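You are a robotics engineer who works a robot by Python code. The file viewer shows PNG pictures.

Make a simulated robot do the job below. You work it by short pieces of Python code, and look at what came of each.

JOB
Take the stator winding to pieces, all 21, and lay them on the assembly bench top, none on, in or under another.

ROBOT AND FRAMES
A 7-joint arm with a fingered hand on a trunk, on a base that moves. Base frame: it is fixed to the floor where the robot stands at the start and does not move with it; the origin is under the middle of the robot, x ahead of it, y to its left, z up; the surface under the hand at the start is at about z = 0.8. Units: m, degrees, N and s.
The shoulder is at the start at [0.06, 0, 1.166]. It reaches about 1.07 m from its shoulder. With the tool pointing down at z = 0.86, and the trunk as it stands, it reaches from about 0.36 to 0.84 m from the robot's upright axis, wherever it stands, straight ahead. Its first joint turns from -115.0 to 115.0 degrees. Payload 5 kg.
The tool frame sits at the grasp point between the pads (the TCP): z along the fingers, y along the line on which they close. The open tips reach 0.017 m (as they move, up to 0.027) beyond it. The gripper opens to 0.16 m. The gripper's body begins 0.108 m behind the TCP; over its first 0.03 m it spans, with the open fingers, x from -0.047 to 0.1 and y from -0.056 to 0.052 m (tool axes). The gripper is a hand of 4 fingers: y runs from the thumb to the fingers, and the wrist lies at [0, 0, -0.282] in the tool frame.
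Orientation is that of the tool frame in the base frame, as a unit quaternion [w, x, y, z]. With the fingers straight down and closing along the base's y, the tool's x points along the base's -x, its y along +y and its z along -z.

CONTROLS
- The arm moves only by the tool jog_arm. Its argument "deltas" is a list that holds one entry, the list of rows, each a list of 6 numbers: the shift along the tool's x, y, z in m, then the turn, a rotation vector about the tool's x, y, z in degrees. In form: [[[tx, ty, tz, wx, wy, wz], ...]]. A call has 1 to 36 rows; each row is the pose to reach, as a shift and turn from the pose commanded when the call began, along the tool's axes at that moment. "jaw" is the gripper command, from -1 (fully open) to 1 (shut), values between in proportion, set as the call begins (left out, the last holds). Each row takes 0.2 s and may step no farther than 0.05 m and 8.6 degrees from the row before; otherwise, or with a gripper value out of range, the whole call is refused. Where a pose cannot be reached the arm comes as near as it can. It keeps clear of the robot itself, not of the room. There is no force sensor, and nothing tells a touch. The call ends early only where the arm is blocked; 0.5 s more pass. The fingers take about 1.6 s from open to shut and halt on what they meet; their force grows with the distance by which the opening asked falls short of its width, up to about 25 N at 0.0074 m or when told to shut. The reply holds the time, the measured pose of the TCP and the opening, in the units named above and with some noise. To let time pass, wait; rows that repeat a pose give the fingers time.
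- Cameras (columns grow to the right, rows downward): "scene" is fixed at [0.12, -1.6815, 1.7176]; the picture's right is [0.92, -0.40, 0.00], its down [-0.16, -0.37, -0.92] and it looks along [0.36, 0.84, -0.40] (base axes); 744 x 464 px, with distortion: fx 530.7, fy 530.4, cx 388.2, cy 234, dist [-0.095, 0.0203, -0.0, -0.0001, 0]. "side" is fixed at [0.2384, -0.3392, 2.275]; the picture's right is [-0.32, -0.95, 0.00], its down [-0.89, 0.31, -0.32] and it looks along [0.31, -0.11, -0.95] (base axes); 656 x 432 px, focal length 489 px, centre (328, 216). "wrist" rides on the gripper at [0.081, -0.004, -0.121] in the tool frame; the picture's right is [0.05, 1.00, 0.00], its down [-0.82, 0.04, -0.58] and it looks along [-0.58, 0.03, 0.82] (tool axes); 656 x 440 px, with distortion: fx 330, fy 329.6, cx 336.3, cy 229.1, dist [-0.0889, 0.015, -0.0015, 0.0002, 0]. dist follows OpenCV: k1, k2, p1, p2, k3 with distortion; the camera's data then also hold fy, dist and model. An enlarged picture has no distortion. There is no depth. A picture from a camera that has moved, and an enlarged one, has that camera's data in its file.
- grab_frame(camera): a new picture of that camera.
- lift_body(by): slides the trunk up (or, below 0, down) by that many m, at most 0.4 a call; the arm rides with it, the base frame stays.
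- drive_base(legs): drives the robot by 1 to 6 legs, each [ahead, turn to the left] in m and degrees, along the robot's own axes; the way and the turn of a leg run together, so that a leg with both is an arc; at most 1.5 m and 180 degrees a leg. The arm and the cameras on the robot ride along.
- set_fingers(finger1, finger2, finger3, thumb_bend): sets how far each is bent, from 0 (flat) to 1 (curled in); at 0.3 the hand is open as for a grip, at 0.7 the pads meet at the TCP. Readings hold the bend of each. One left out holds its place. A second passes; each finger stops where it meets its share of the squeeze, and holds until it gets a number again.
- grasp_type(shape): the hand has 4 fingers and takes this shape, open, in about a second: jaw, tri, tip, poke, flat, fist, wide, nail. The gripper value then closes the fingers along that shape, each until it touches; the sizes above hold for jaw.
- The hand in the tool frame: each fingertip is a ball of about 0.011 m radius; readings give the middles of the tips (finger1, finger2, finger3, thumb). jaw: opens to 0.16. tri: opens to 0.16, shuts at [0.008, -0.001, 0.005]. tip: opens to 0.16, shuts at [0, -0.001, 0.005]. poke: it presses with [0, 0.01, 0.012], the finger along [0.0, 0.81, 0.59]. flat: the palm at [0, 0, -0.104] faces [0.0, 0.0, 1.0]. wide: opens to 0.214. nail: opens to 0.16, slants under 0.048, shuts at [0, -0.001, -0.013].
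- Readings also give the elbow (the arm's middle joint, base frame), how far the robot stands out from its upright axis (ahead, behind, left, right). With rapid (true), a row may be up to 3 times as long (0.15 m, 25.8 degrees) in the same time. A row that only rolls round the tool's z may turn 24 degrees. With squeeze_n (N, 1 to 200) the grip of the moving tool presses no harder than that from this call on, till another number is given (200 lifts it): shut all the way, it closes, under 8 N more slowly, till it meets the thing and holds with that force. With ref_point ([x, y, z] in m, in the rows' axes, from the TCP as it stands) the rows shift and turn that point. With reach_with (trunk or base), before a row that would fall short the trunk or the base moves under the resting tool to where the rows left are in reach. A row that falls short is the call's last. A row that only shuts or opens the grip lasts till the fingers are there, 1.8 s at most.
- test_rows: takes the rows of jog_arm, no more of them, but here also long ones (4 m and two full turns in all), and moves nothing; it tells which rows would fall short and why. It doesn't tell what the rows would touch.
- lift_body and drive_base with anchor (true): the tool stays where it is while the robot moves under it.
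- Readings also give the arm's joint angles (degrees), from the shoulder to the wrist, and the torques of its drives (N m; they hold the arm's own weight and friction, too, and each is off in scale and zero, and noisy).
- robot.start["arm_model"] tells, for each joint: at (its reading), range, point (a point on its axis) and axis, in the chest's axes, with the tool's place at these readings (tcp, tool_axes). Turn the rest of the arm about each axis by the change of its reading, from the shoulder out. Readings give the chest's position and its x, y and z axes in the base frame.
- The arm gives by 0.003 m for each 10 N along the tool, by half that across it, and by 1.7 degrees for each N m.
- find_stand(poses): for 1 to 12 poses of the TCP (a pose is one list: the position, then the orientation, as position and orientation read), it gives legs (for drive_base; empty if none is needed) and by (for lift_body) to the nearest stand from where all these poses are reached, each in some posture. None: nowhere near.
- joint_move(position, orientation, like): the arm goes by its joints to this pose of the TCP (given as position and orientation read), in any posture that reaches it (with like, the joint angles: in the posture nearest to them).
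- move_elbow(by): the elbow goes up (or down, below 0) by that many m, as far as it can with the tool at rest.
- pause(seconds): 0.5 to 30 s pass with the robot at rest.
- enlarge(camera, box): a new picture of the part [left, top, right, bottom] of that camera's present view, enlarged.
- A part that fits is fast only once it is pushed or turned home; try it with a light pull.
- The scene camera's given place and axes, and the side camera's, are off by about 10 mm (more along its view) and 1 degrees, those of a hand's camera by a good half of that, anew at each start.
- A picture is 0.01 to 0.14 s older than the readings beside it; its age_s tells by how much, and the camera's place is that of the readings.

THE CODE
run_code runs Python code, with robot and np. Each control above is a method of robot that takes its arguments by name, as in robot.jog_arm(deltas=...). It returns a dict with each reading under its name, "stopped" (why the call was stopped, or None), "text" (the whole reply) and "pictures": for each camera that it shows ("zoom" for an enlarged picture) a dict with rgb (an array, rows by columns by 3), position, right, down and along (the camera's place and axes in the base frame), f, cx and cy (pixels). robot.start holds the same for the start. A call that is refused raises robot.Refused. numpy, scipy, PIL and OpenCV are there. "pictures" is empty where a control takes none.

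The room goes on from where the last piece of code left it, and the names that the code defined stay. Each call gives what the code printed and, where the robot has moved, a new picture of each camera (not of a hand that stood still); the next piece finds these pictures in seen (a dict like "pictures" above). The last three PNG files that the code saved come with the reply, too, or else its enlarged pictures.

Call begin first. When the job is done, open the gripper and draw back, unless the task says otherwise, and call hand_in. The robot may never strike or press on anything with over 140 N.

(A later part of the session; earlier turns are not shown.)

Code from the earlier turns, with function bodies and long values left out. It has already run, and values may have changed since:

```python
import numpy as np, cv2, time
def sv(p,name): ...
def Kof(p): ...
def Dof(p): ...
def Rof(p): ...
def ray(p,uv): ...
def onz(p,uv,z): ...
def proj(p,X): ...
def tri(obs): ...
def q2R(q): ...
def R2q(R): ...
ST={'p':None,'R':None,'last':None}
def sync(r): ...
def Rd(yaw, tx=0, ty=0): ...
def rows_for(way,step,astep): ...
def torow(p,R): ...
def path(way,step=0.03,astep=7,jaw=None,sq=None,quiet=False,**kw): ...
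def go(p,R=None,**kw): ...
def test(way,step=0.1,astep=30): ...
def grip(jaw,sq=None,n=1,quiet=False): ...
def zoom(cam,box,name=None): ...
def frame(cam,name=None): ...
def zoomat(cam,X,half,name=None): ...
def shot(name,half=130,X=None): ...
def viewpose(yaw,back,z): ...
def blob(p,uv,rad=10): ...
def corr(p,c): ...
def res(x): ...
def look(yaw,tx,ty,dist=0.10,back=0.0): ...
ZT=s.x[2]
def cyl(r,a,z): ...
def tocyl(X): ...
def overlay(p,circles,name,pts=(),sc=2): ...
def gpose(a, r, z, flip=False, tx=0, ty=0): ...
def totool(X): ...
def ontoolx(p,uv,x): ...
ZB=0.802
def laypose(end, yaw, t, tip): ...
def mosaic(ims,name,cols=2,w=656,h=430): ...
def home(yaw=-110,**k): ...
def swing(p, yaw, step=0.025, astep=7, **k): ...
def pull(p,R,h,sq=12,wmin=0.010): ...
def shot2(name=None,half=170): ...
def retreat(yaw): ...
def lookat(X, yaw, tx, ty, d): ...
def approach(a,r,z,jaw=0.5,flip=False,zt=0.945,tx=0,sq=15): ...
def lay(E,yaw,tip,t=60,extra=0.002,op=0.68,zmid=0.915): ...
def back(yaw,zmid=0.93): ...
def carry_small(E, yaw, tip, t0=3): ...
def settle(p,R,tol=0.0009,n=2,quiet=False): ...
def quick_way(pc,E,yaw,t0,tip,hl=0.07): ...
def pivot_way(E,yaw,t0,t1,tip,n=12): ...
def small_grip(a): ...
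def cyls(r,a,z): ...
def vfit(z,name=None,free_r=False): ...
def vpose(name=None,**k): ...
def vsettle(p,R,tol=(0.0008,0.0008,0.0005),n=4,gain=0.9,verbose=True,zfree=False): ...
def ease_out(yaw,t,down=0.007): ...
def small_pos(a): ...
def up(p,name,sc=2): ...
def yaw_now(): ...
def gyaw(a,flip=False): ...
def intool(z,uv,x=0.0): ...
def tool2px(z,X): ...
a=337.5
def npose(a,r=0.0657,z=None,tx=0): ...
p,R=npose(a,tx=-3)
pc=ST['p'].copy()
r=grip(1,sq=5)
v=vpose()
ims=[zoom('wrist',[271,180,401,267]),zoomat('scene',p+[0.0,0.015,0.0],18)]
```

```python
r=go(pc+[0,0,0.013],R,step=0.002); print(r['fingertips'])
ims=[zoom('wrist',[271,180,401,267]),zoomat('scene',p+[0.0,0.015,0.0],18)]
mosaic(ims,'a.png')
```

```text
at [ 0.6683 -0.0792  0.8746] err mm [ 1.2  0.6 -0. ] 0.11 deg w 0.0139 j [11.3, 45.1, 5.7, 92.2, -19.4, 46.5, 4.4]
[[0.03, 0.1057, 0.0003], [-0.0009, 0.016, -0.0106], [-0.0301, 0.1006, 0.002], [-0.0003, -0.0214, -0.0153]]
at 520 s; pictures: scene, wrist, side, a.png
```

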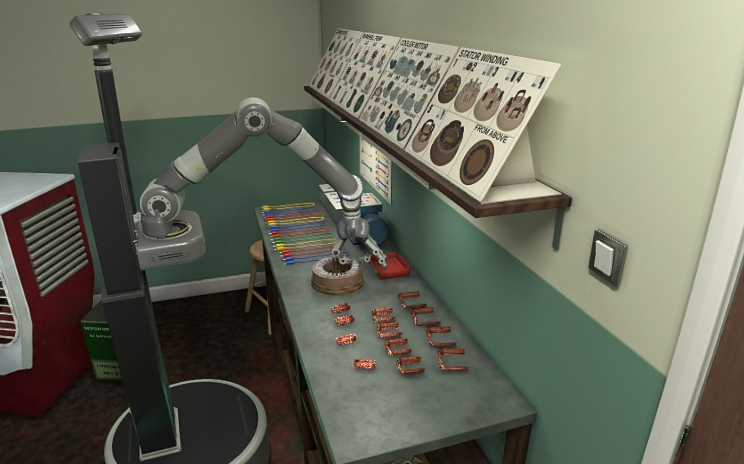

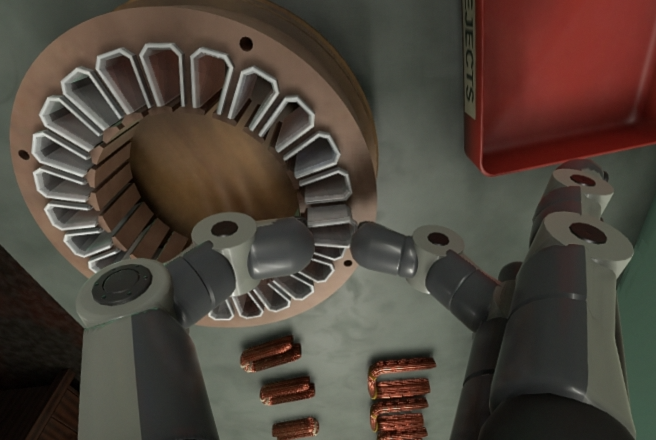

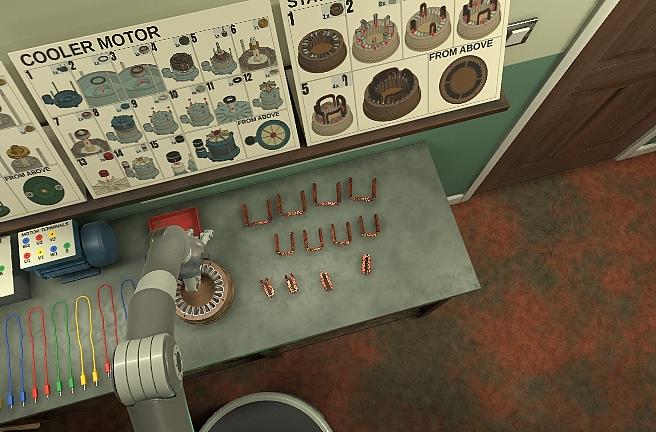

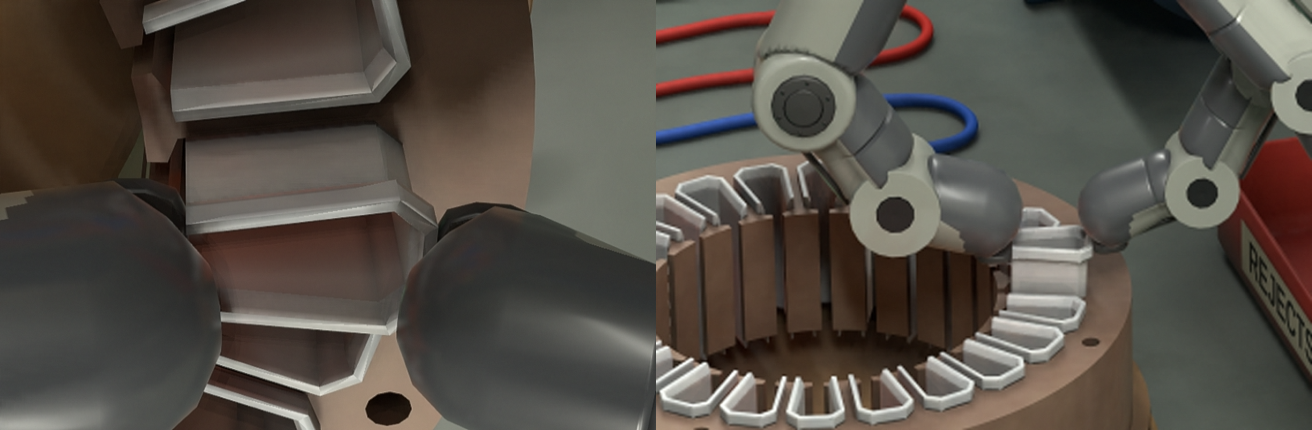

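```python
r=go(pc+[0,0,0.032],R,step=0.004); print(r['fingertips'])
ims=[zoom('wrist',[271,150,401,267]),zoomat('scene',p+[0.0,0.015,0.015],22)]
r=robot.pause(seconds=10); print(r['width'],r['fingertips'])
ims+=[zoom('wrist',[271,150,401,267]),zoomat('scene',p+[0.0,0.015,0.015],22)]
mosaic(ims,'a.png')
```

```text
at [ 0.6676 -0.0802  0.8932] err mm [ 0.5 -0.4 -0.4] 0.31 deg w 0.0138 j [11.4, 43.2, 5.8, 92.3, -19.7, 48.6, 3.4]
[[0.03, 0.1057, 0.0003], [-0.0009, 0.016, -0.0106], [-0.0301, 0.1006, 0.002], [-0.0003, -0.0214, -0.0153]]
0.0138 [[0.03, 0.1057, 0.0003], [-0.0001, 0.0163, -0.0125], [-0.0306, 0.0998, 0.001], [-0.0003, -0.0214, -0.0153]]
at 532 s; pictures: scene, wrist, side, a.png
```

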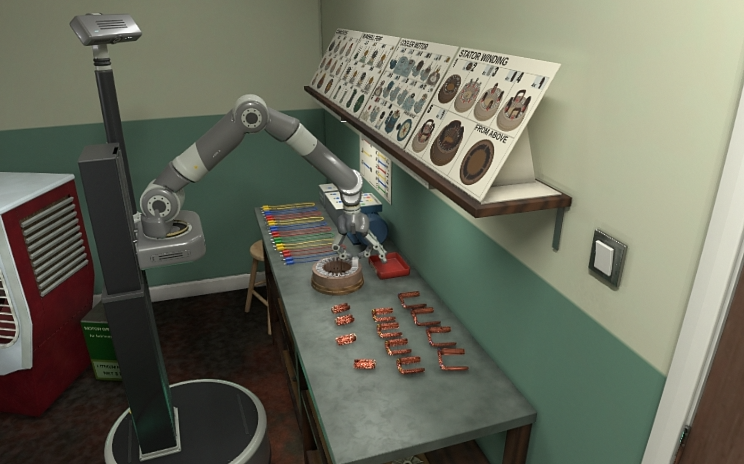

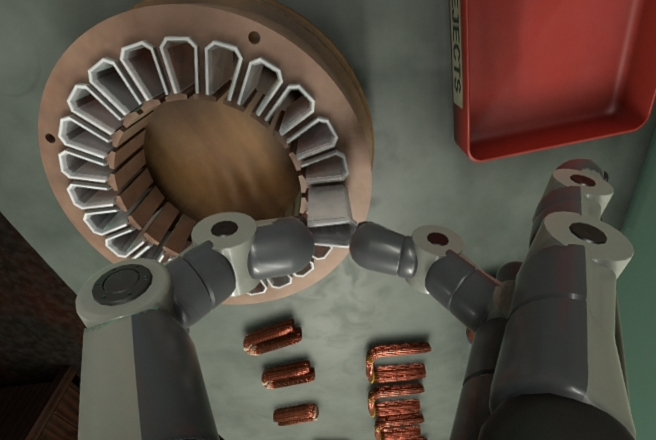

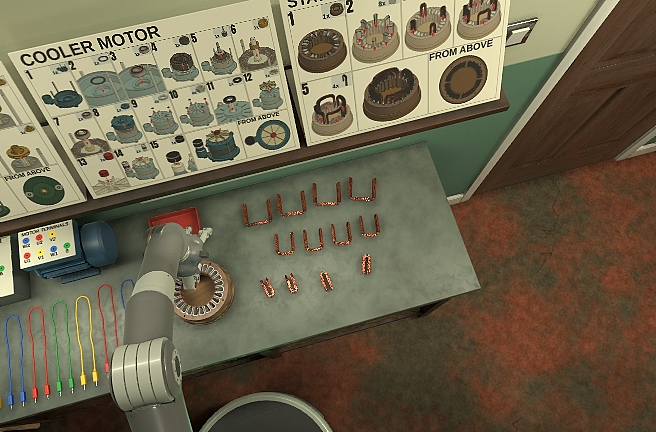

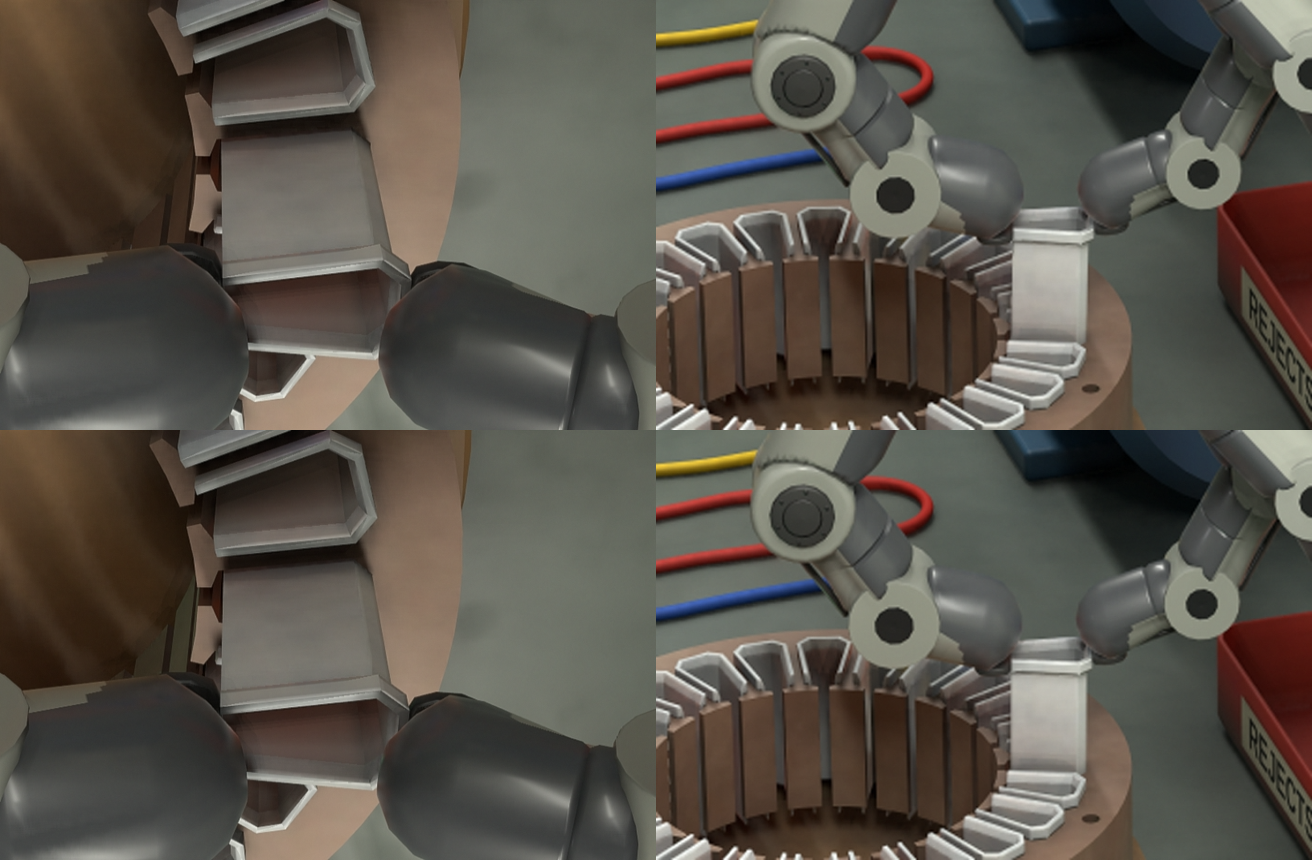

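```python
r=go(pc+[0,0,0.068],R,step=0.005); print(r['fingertips'])
zw=zoom('wrist',[271,150,401,267],'a.png'); zs=zoomat('scene',p+[0.0,0.015,0.03],30,'b.png')
```

```text
at [ 0.6667 -0.08    0.9302] err mm [-0.4 -0.2  0.6] 0.24 deg w 0.0139 j [11.5, 40.0, 5.9, 92.0, -20.2, 52.8, 1.7]
[[0.03, 0.1057, 0.0003], [0.0001, 0.0171, -0.0112], [-0.0306, 0.0998, 0.001], [-0.0004, -0.0223, -0.0138]]
at 534 s; pictures: scene, wrist, side, a.png, b.png
```

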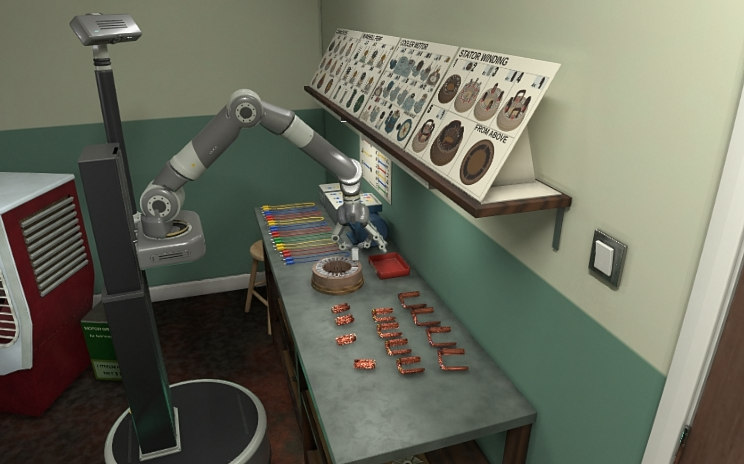

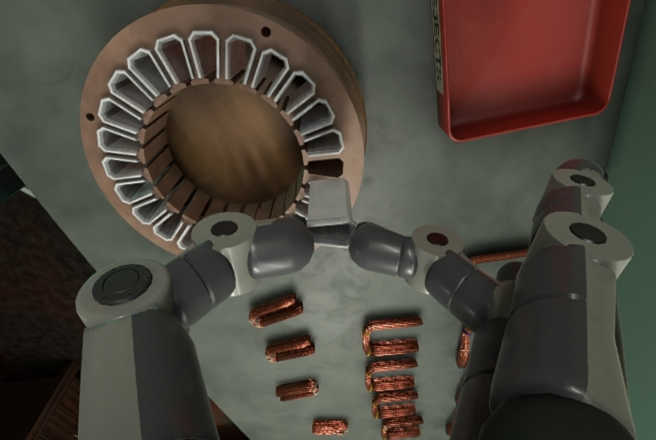

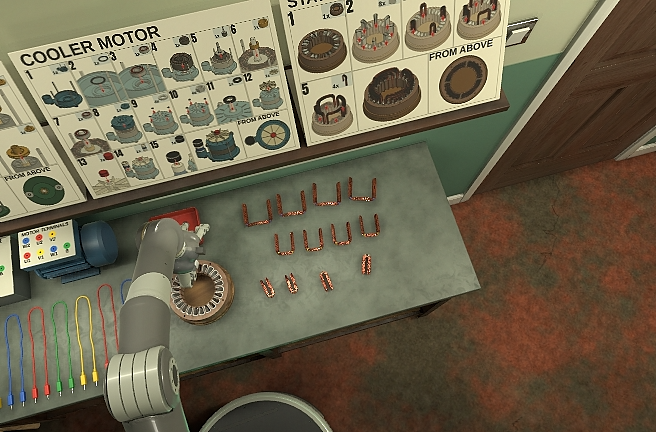

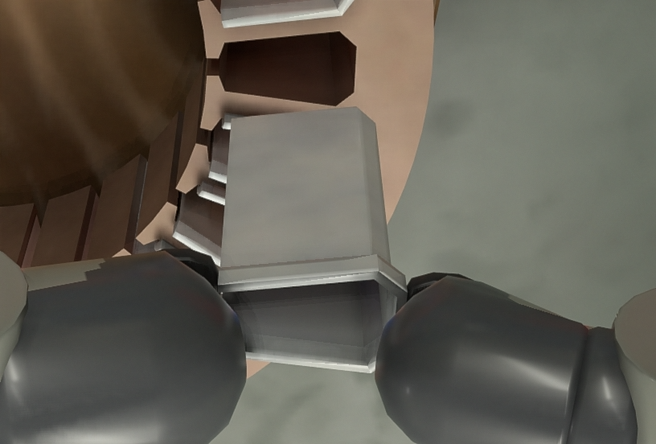

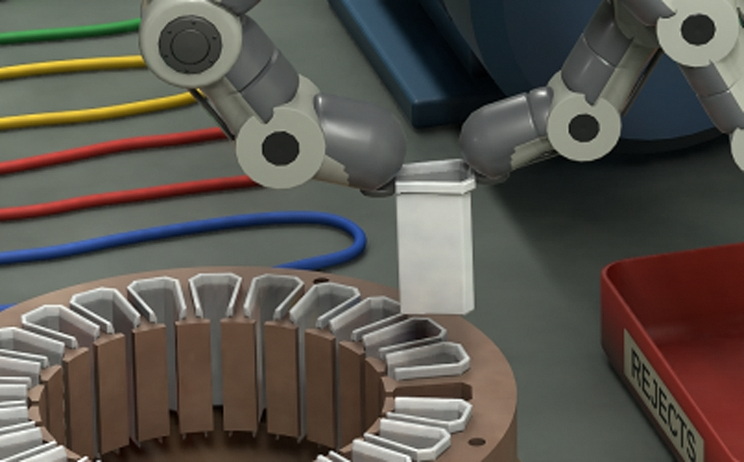

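```python
LY=-274; LT=np.array([-0.0055,-0.003,0.0355])
def lpose(E,ty,h=0.0,yaw=None):
    R=Rd(LY if yaw is None else yaw,-3,ty); return np.array([E[0],E[1],ZB+h])-R@LT,R
def turnway(p1,yaw,tx=-3):
    y0=yaw_now(); p0=ST['p'].copy(); n=int(abs(yaw-y0)//40)+1
    return [(p0+(np.array(p1)-p0)*i/n,Rd(y0+(yaw-y0)*i/n,tx)) for i in range(1,n+1)]
def spot(y): return (0.345+(y+0.863)*0.056+0.075,y)
HUB=np.array([0.50,-0.17,0.93])
r=path(turnway(HUB,LY),step=0.02,astep=7); assert r['width']>0.009
E=spot(-0.675); print(E)
t=test([lpose(E,0,0.04),lpose(E,0,0),lpose(E,28,0)])
```

```text
at [ 0.4994 -0.1697  0.931 ] err mm [-0.6  0.3  1. ] 0.04 deg w 0.0131 j [-9.3, 32.1, -35.8, 114.8, 11.6, 51.3, 128.9]
(0.43052799999999997, -0.675)
every row is in reach
fingertips at the last pose, as now bent (base frame): [[0.324, -0.681, 0.855], [0.414, -0.656, 0.847], [0.332, -0.629, 0.825], [0.452, -0.658, 0.847]]
at 539 s; pictures: scene, wrist, side
```

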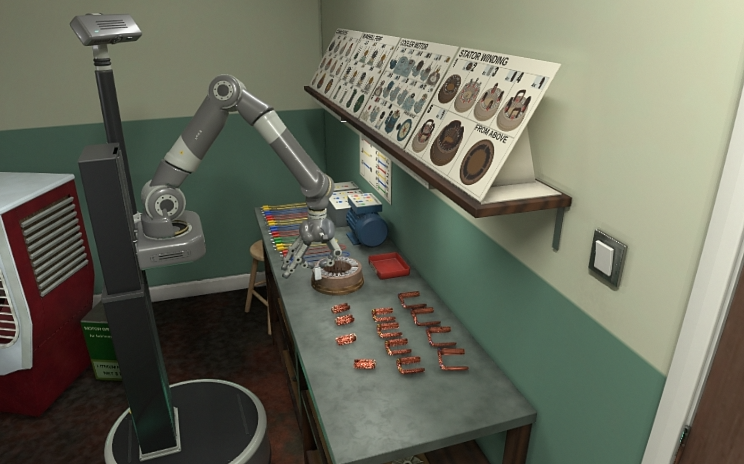

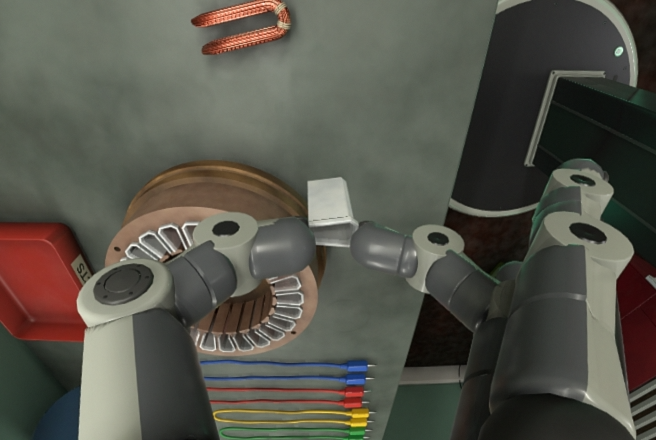

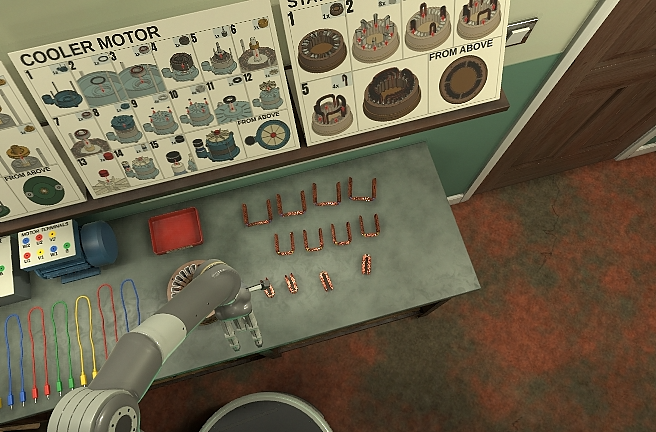

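```python
def lay_liner(E,ty=40):
    p1,R1=lpose(E,0,0.035)
    way=[(p1,R1,0.025),(*lpose(E,0,0.008),0.009),(*lpose(E,0,0.0015),0.003)]
    if E[1]<-0.3: way=[(np.array([E[0]+0.02,-0.26,0.885]),R1,0.02)]+way
    else: way=[(np.array([p1[0],p1[1],0.915]),R1,0.02)]+way
    r=path(way,quiet=True); print('standing, w',r['width']); assert r['width']>0.009
    r=path([lpose(E,t,0.001) for t in np.linspace(0,ty,11)[1:]],step=0.02,astep=7)
    ims=[zoom('wrist',[236,130,436,264]),zoomat('scene',ST['p']-[0,0,0.01],35)]
    grip(0.7,quiet=True)
    ims+=[zoom('wrist',[236,130,436,264]),zoomat('scene',ST['p']-[0,0,0.01],35)]
    mosaic(ims,'lay.png',cols=4,w=400,h=268)
def leave_liner():
    p0=ST['p'].copy(); R0=ST['R']
    path([(p0+[0,0.004,0.02],R0,0.006),(p0+[0,0.015,0.06],Rd(LY,-3,25),0.02),(np.array([0.49,max(p0[1]+0.04,-0.22),0.935]),Rd(LY,0,0),0.03)],astep=6,quiet=True)
lay_liner(E)
```

```text
standing, w 0.0132
at [ 0.431  -0.6562  0.8336] err mm [ 0.4  0.1 -0.2] 0.10 deg w 0.013 j [21.4, 68.7, -44.5, 84.6, 16.8, 16.7, 127.0]
at 550 s; pictures: scene, wrist, side, lay.png
```

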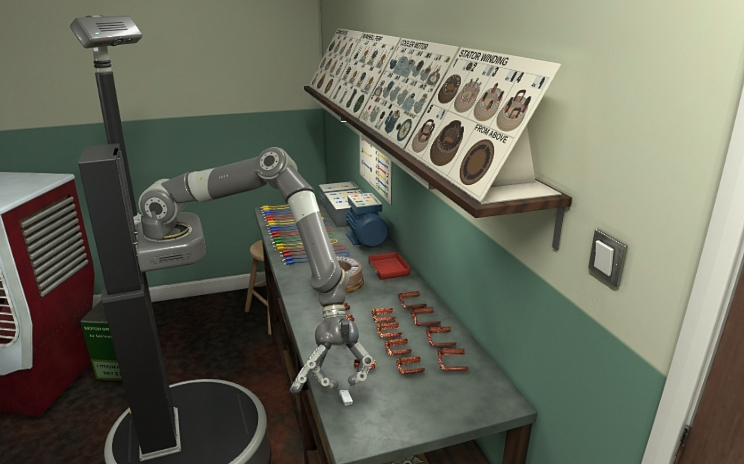

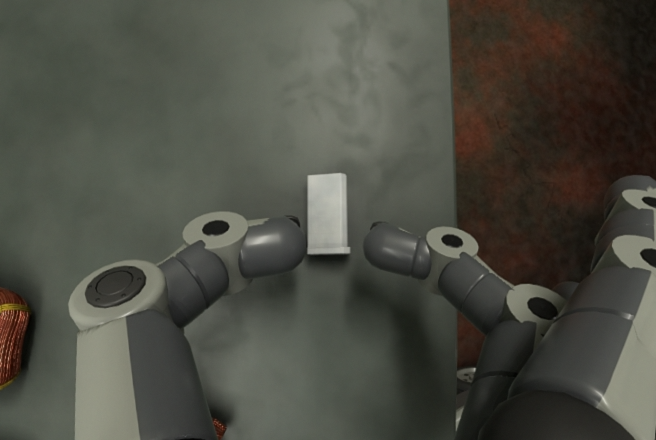

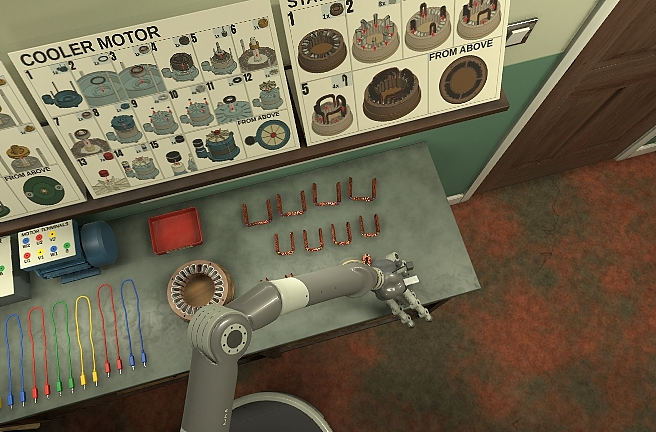

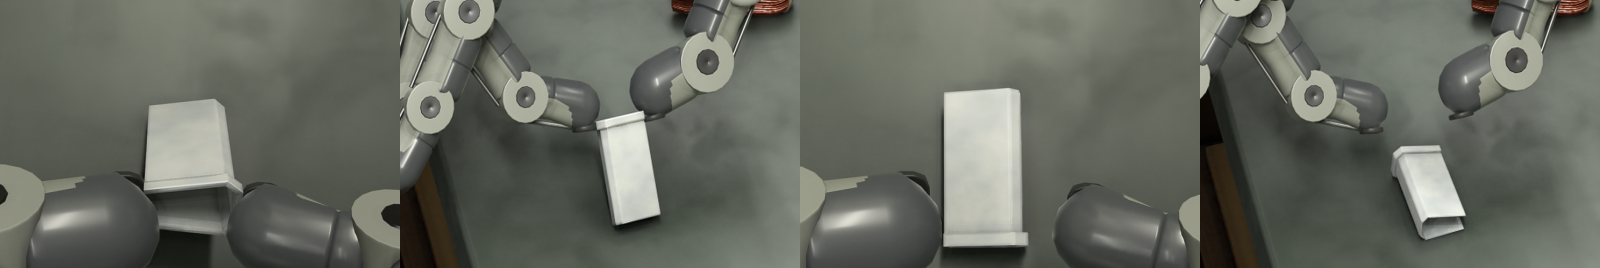

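```python
def pick_liner(a):
    p,R=npose(a,tx=-3)
    path(turnway([p[0],p[1],0.915],gyaw(a)),step=0.025,astep=8,jaw=0.75,sq=15,quiet=True); r=grip(0.75,quiet=True)
    print('open',r['width'],r['fingertips'][1],r['fingertips'][3])
    path([(p+[0,0,0.018],R,0.015),(p+[0,0,0.004],R,0.004)],quiet=True)
    pc,v=vsettle(p+[0,0,0.003],R,n=3,gain=0.8,verbose=False,tol=(0.0007,0.0007,0.001))
    e=v['p']-p; print('above',np.round(e*1000,1))
    go(pc-[0,0,e[2]+0.0018],R,step=0.002,quiet=True)
    pc,v=vsettle(p-[0,0,0.002],R,n=3,gain=0.7,verbose=False,zfree=True,tol=(0.0008,0.0008,1)); e=v['p']-p; print('near',np.round(e*1000,1))
    go(pc-[0,0,e[2]+0.0040],R,step=0.0015,quiet=True)
    for i in range(3):
        robot.pause(seconds=0.5); e=vpose()['p']-p; print('down',np.round(e*1000,1),'cmd',np.round((ST['p']-p)*1000,1))
        if e[2]<-0.0031 or i==2: break
        go(ST['p']-[0,0,0.0008],R,quiet=True)
    pc=ST['p'].copy()
    ims=[zoom('wrist',[271,180,401,267])]
    r=grip(1,sq=5,quiet=True); print('shut',r['width'],r['fingertips'][1],r['fingertips'][3])
    ims+=[zoom('wrist',[271,180,401,267])]; mosaic(ims,'g.png',cols=3,w=500,h=336)
    assert 0.011<r['width']<0.018
    r=path([(pc+[0,0,0.012],R,0.002),(pc+[0,0,0.028],R,0.004)])
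    ims+=[zoom('wrist',[271,180,401,267])]; mosaic(ims,'g.png',cols=3,w=500,h=336)
    assert r['width']>0.011
    return pc,R
def out_liner(pc,R,y):
    r=go(pc+[0,0,0.068],R,step=0.005,quiet=True); assert r['width']>0.009
    r=path(turnway(HUB,LY),step=0.02,astep=7,quiet=True); assert r['width']>0.009
    lay_liner(spot(y))
leave_liner()
pc,R=pick_liner(292.5)
```

```text
open 0.02 [-0.0003, 0.021, -0.0119] [-0.0003, -0.0232, -0.0139]
above [ 0.4 -0.3  2.9]
near [ 0.5  0.4 -2. ]
down [ 0.5  0.5 -4. ] cmd [-0.8  0.4 -3.6]
shut 0.0149 [-0.0002, 0.0179, -0.0126] [-0.0003, -0.0213, -0.0136]
at [ 0.633  -0.1175  0.8903] err mm [-0.5 -0.2  1.2] 0.18 deg w 0.014 j [8.3, 40.6, -2.7, 96.8, -13.3, 47.5, 41.2]
at 569 s; pictures: scene, wrist, side, g.png
```

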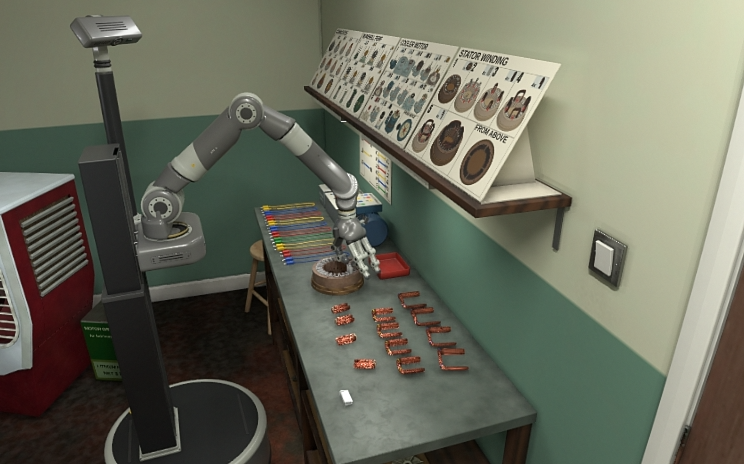

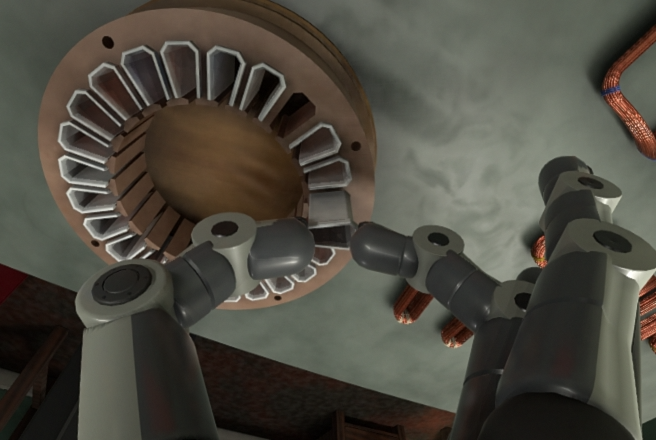

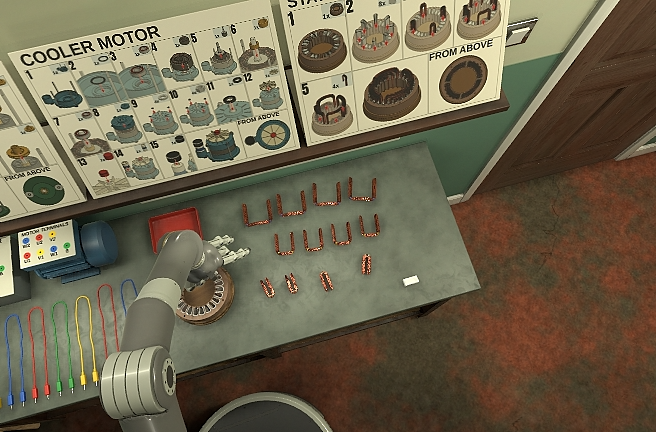

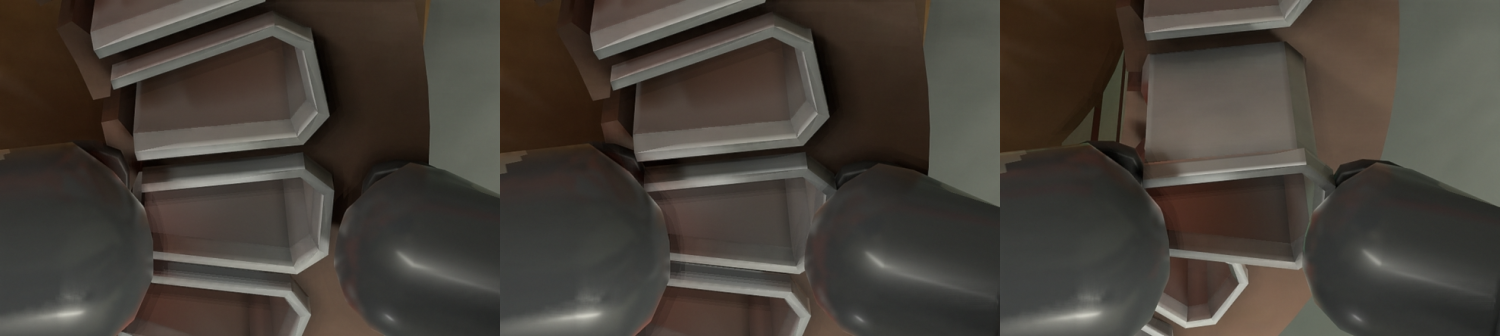

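```python
out_liner(pc,R,-0.59); leave_liner()
pc,R=pick_liner(247.5)
```

```text
standing, w 0.0144
at [ 0.4355 -0.5715  0.8338] err mm [ 0.1 -0.2 -0. ] 0.30 deg w 0.0146 j [9.7, 65.9, -47.1, 97.6, 22.3, 12.5, 129.2]
open 0.0197 [0.0007, 0.0195, -0.0127] [-0.0008, -0.0228, -0.013]
above [-0.5  0.2  2.8]
near [-0.3  0.3 -0.5]
down [-0.   0.5 -3.6] cmd [-0.6 -0.6 -3.2]
shut 0.0146 [0.0, 0.0168, -0.0121] [-0.0002, -0.0216, -0.0138]
at [ 0.5826 -0.1222  0.8889] err mm [ 0.2 -0.1 -0.6] 0.14 deg w 0.0138 j [-1.6, 37.5, -16.5, 105.2, -1.0, 45.6, 76.3]
at 601 s; pictures: scene, wrist, side, lay.png, g.png
```

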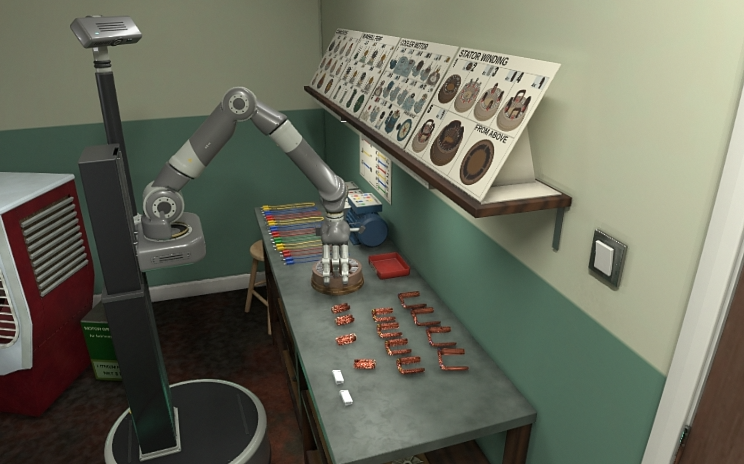

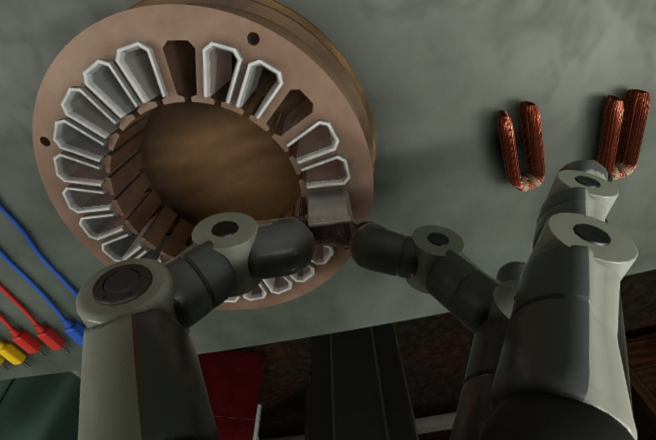

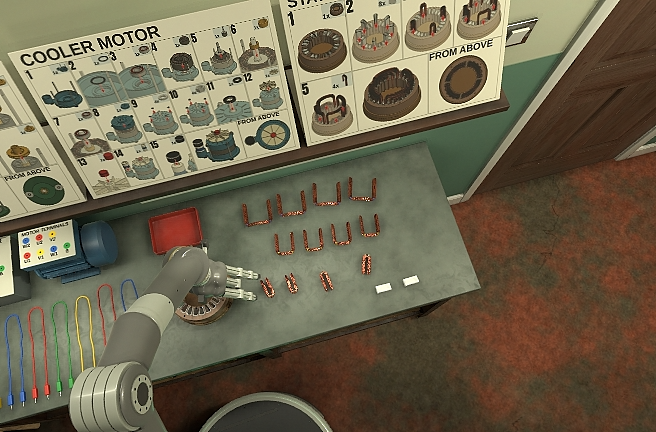

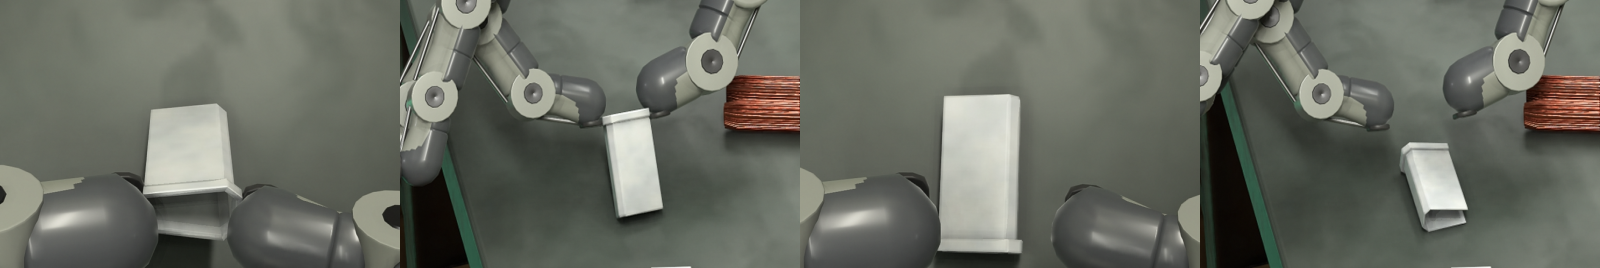

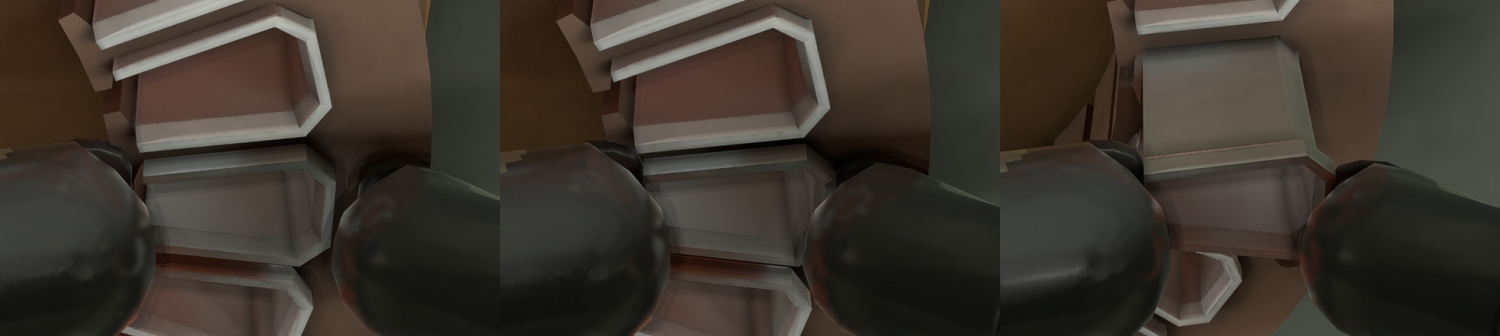

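```python
out_liner(pc,R,-0.505); leave_liner()
pc,R=pick_liner(202.5)
```

```text
standing, w 0.0142
at [ 0.439  -0.4872  0.8336] err mm [-1.2 -0.9 -0.2] 0.31 deg w 0.0146 j [-2.8, 64.6, -50.2, 108.1, 28.9, 11.0, 130.3]
open 0.0192 [0.0001, 0.0197, -0.0115] [-0.0005, -0.0225, -0.0147]
above [0.7 0.3 2.4]
near [-0.3 -0.  -2.8]
down [ 0.7 -0.4 -2.9] cmd [ 0.3 -1.1 -2.4]
down [-0.6 -0.8 -4. ] cmd [ 0.3 -1.1 -3.2]
shut 0.0142 [-0.0003, 0.0173, -0.0121] [0.0005, -0.0218, -0.0133]
at [ 0.5444 -0.0911  0.8885] err mm [-0.1 -2.  -0.9] 0.22 deg w 0.0137 j [-16.1, 37.4, -31.3, 111.4, 13.1, 47.7, 110.6]
at 633 s; pictures: scene, wrist, side, lay.png, g.png
```

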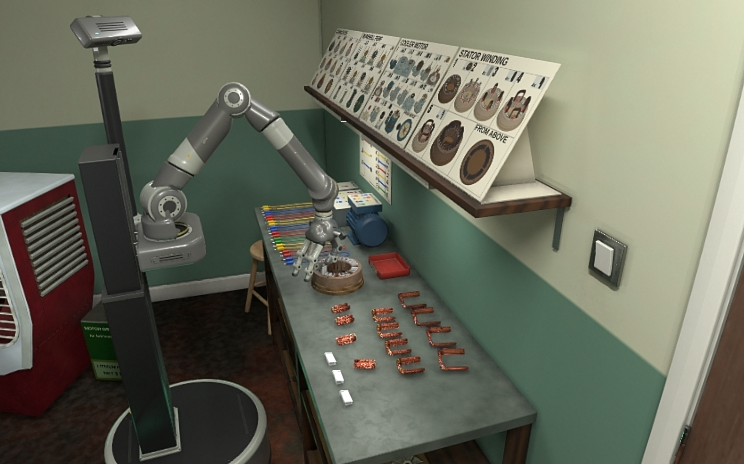

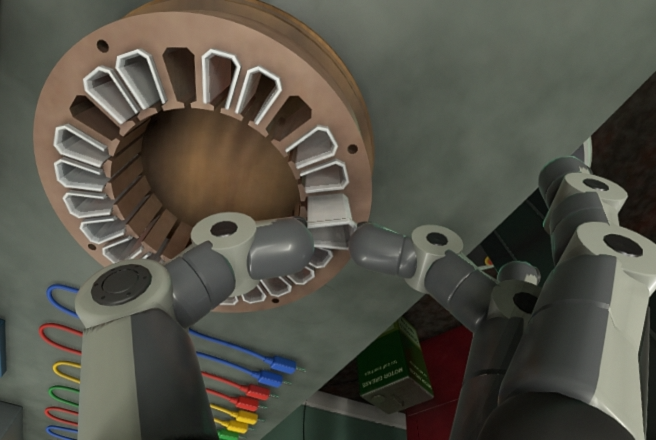

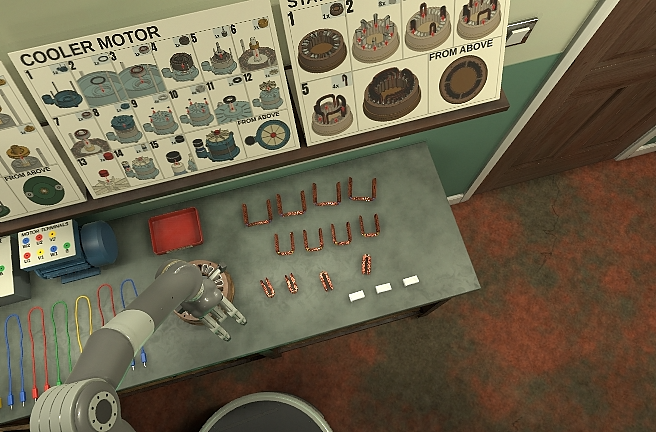

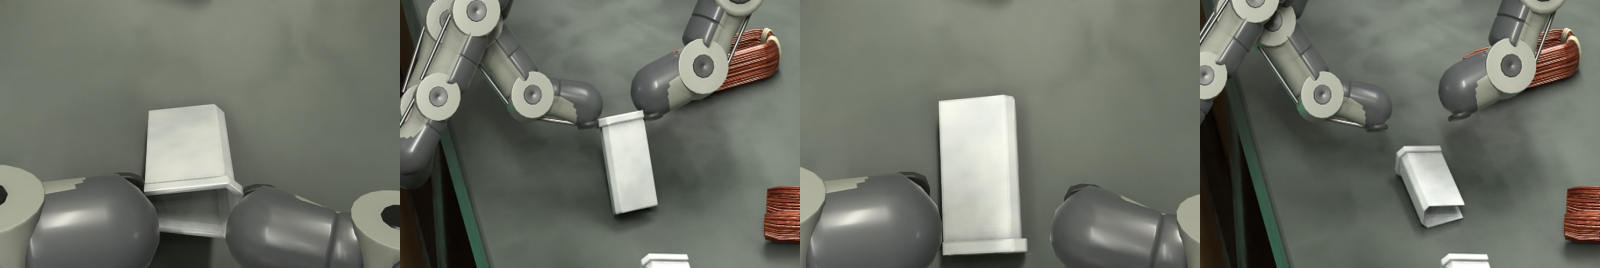

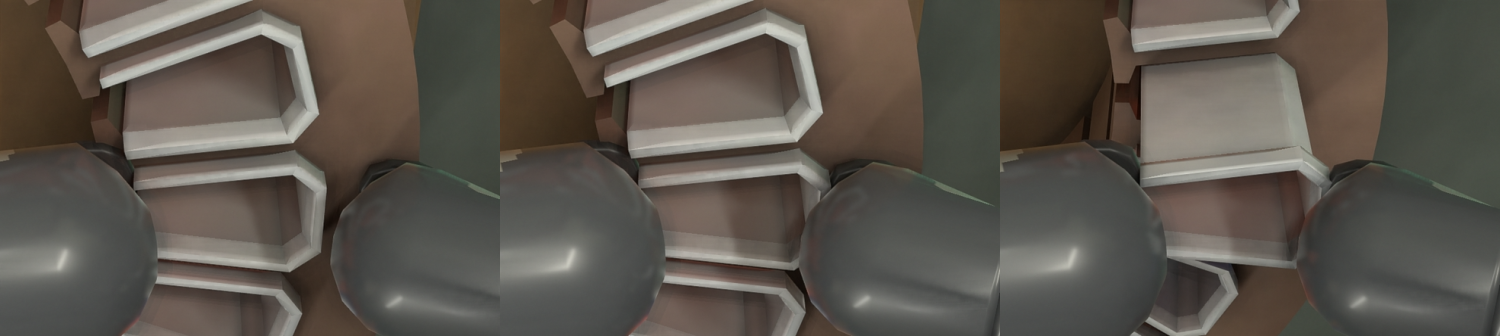

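```python
out_liner(pc,R,-0.42); leave_liner()
pc,R=pick_liner(157.5)
```

```text
standing, w 0.0141
at [ 0.4436 -0.4001  0.8342] err mm [-1.3  1.2  0.4] 0.36 deg w 0.0141 j [-16.7, 64.9, -53.7, 116.1, 35.0, 13.3, 131.1]
open 0.0191 [0.0, 0.0201, -0.012] [0.0002, -0.0222, -0.0141]
above [ 0.2 -0.4  3.3]
near [ 0.2 -0.1 -1.1]
down [-0.1 -0.9 -3.7] cmd [ 0.7 -1.3 -4.6]
shut 0.015 [0.0002, 0.0182, -0.012] [0.0005, -0.0209, -0.0138]
at [ 0.5429 -0.0378  0.8874] err mm [ 1.7  0.4 -0.6] 0.32 deg w 0.0148 j [-32.6, 42.8, -46.4, 112.7, 28.4, 54.9, 144.6]
at 659 s; pictures: scene, wrist, side, lay.png, g.png
```

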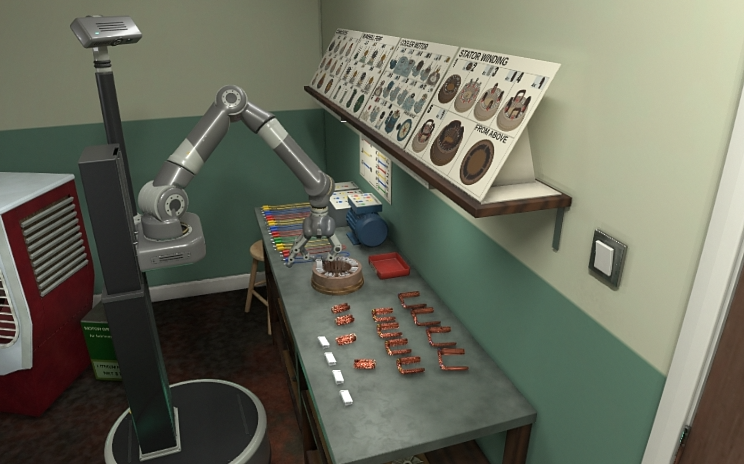

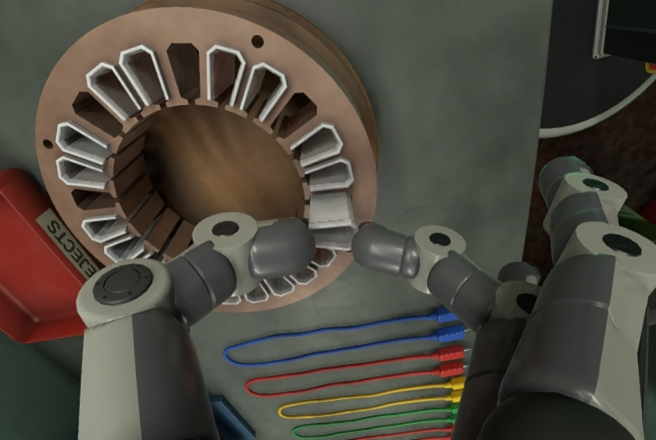

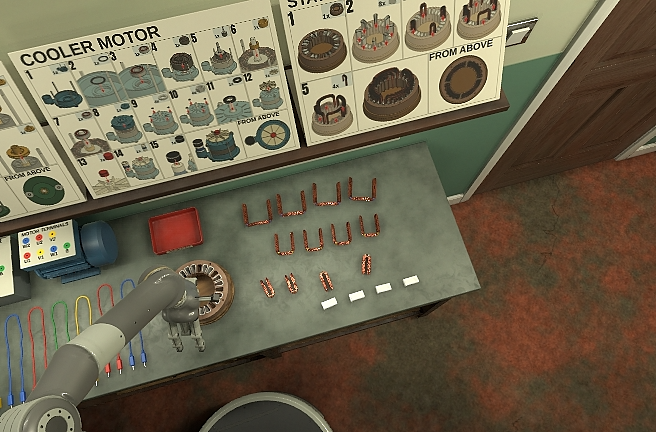

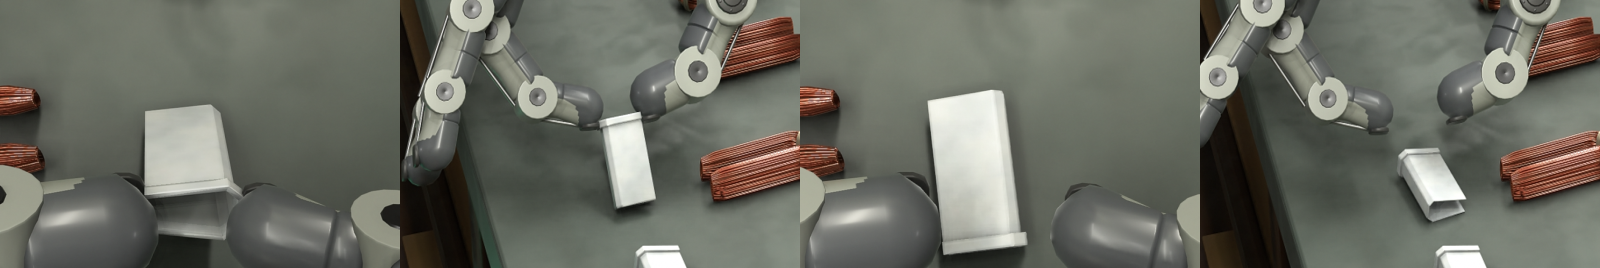

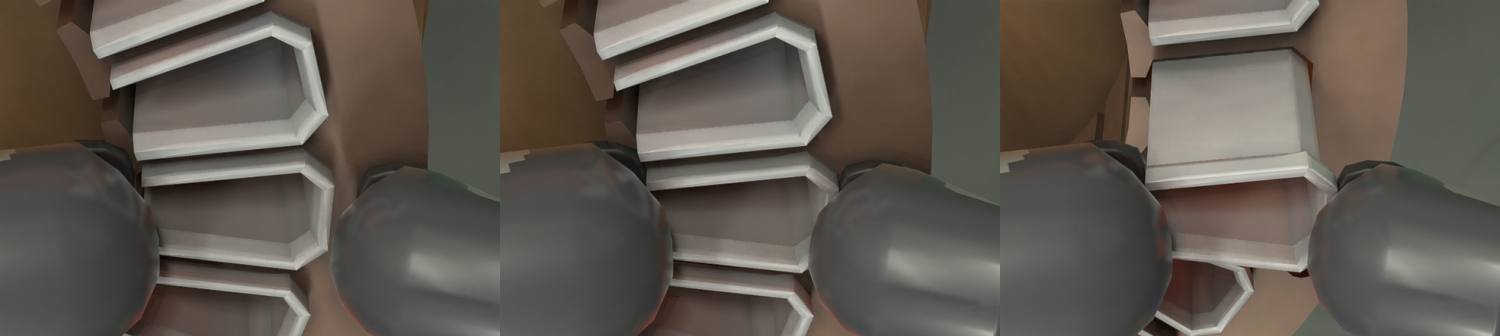

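```python
out_liner(pc,R,-0.335); leave_liner()
path(turnway([0.57,-0.12,0.93],-120),step=0.025,astep=8)
pc,R=pick_liner(22.5)
```

```text
standing, w 0.0148
at [ 0.4494 -0.3172  0.8341] err mm [-0.3 -0.9  0.3] 0.16 deg w 0.0149 j [-31.7, 68.0, -57.5, 121.1, 39.9, 19.2, 133.6]
at [ 0.5713 -0.1205  0.9284] err mm [ 1.3 -0.5 -1.6] 0.20 deg w 0.0239 j [2.9, 30.0, -12.0, 110.0, -3.1, 44.2, -1.3]
open 0.0193 [0.0003, 0.0201, -0.0116] [-0.0003, -0.0232, -0.0141]
above [0.1 0.5 3.4]
near [-0.4 -0.2 -2. ]
down [-0.   0.3 -3.7] cmd [-1.1 -0.8 -3.6]
shut 0.0144 [0.0, 0.0172, -0.0115] [-0.0001, -0.0203, -0.0131]
at [ 0.6636 -0.0284  0.8886] err mm [ 0.7  0.2 -0.4] 0.12 deg w 0.0135 j [6.3, 42.4, 3.9, 93.7, -14.4, 48.2, -41.5]
at 690 s; pictures: scene, wrist, side, lay.png, g.png
```

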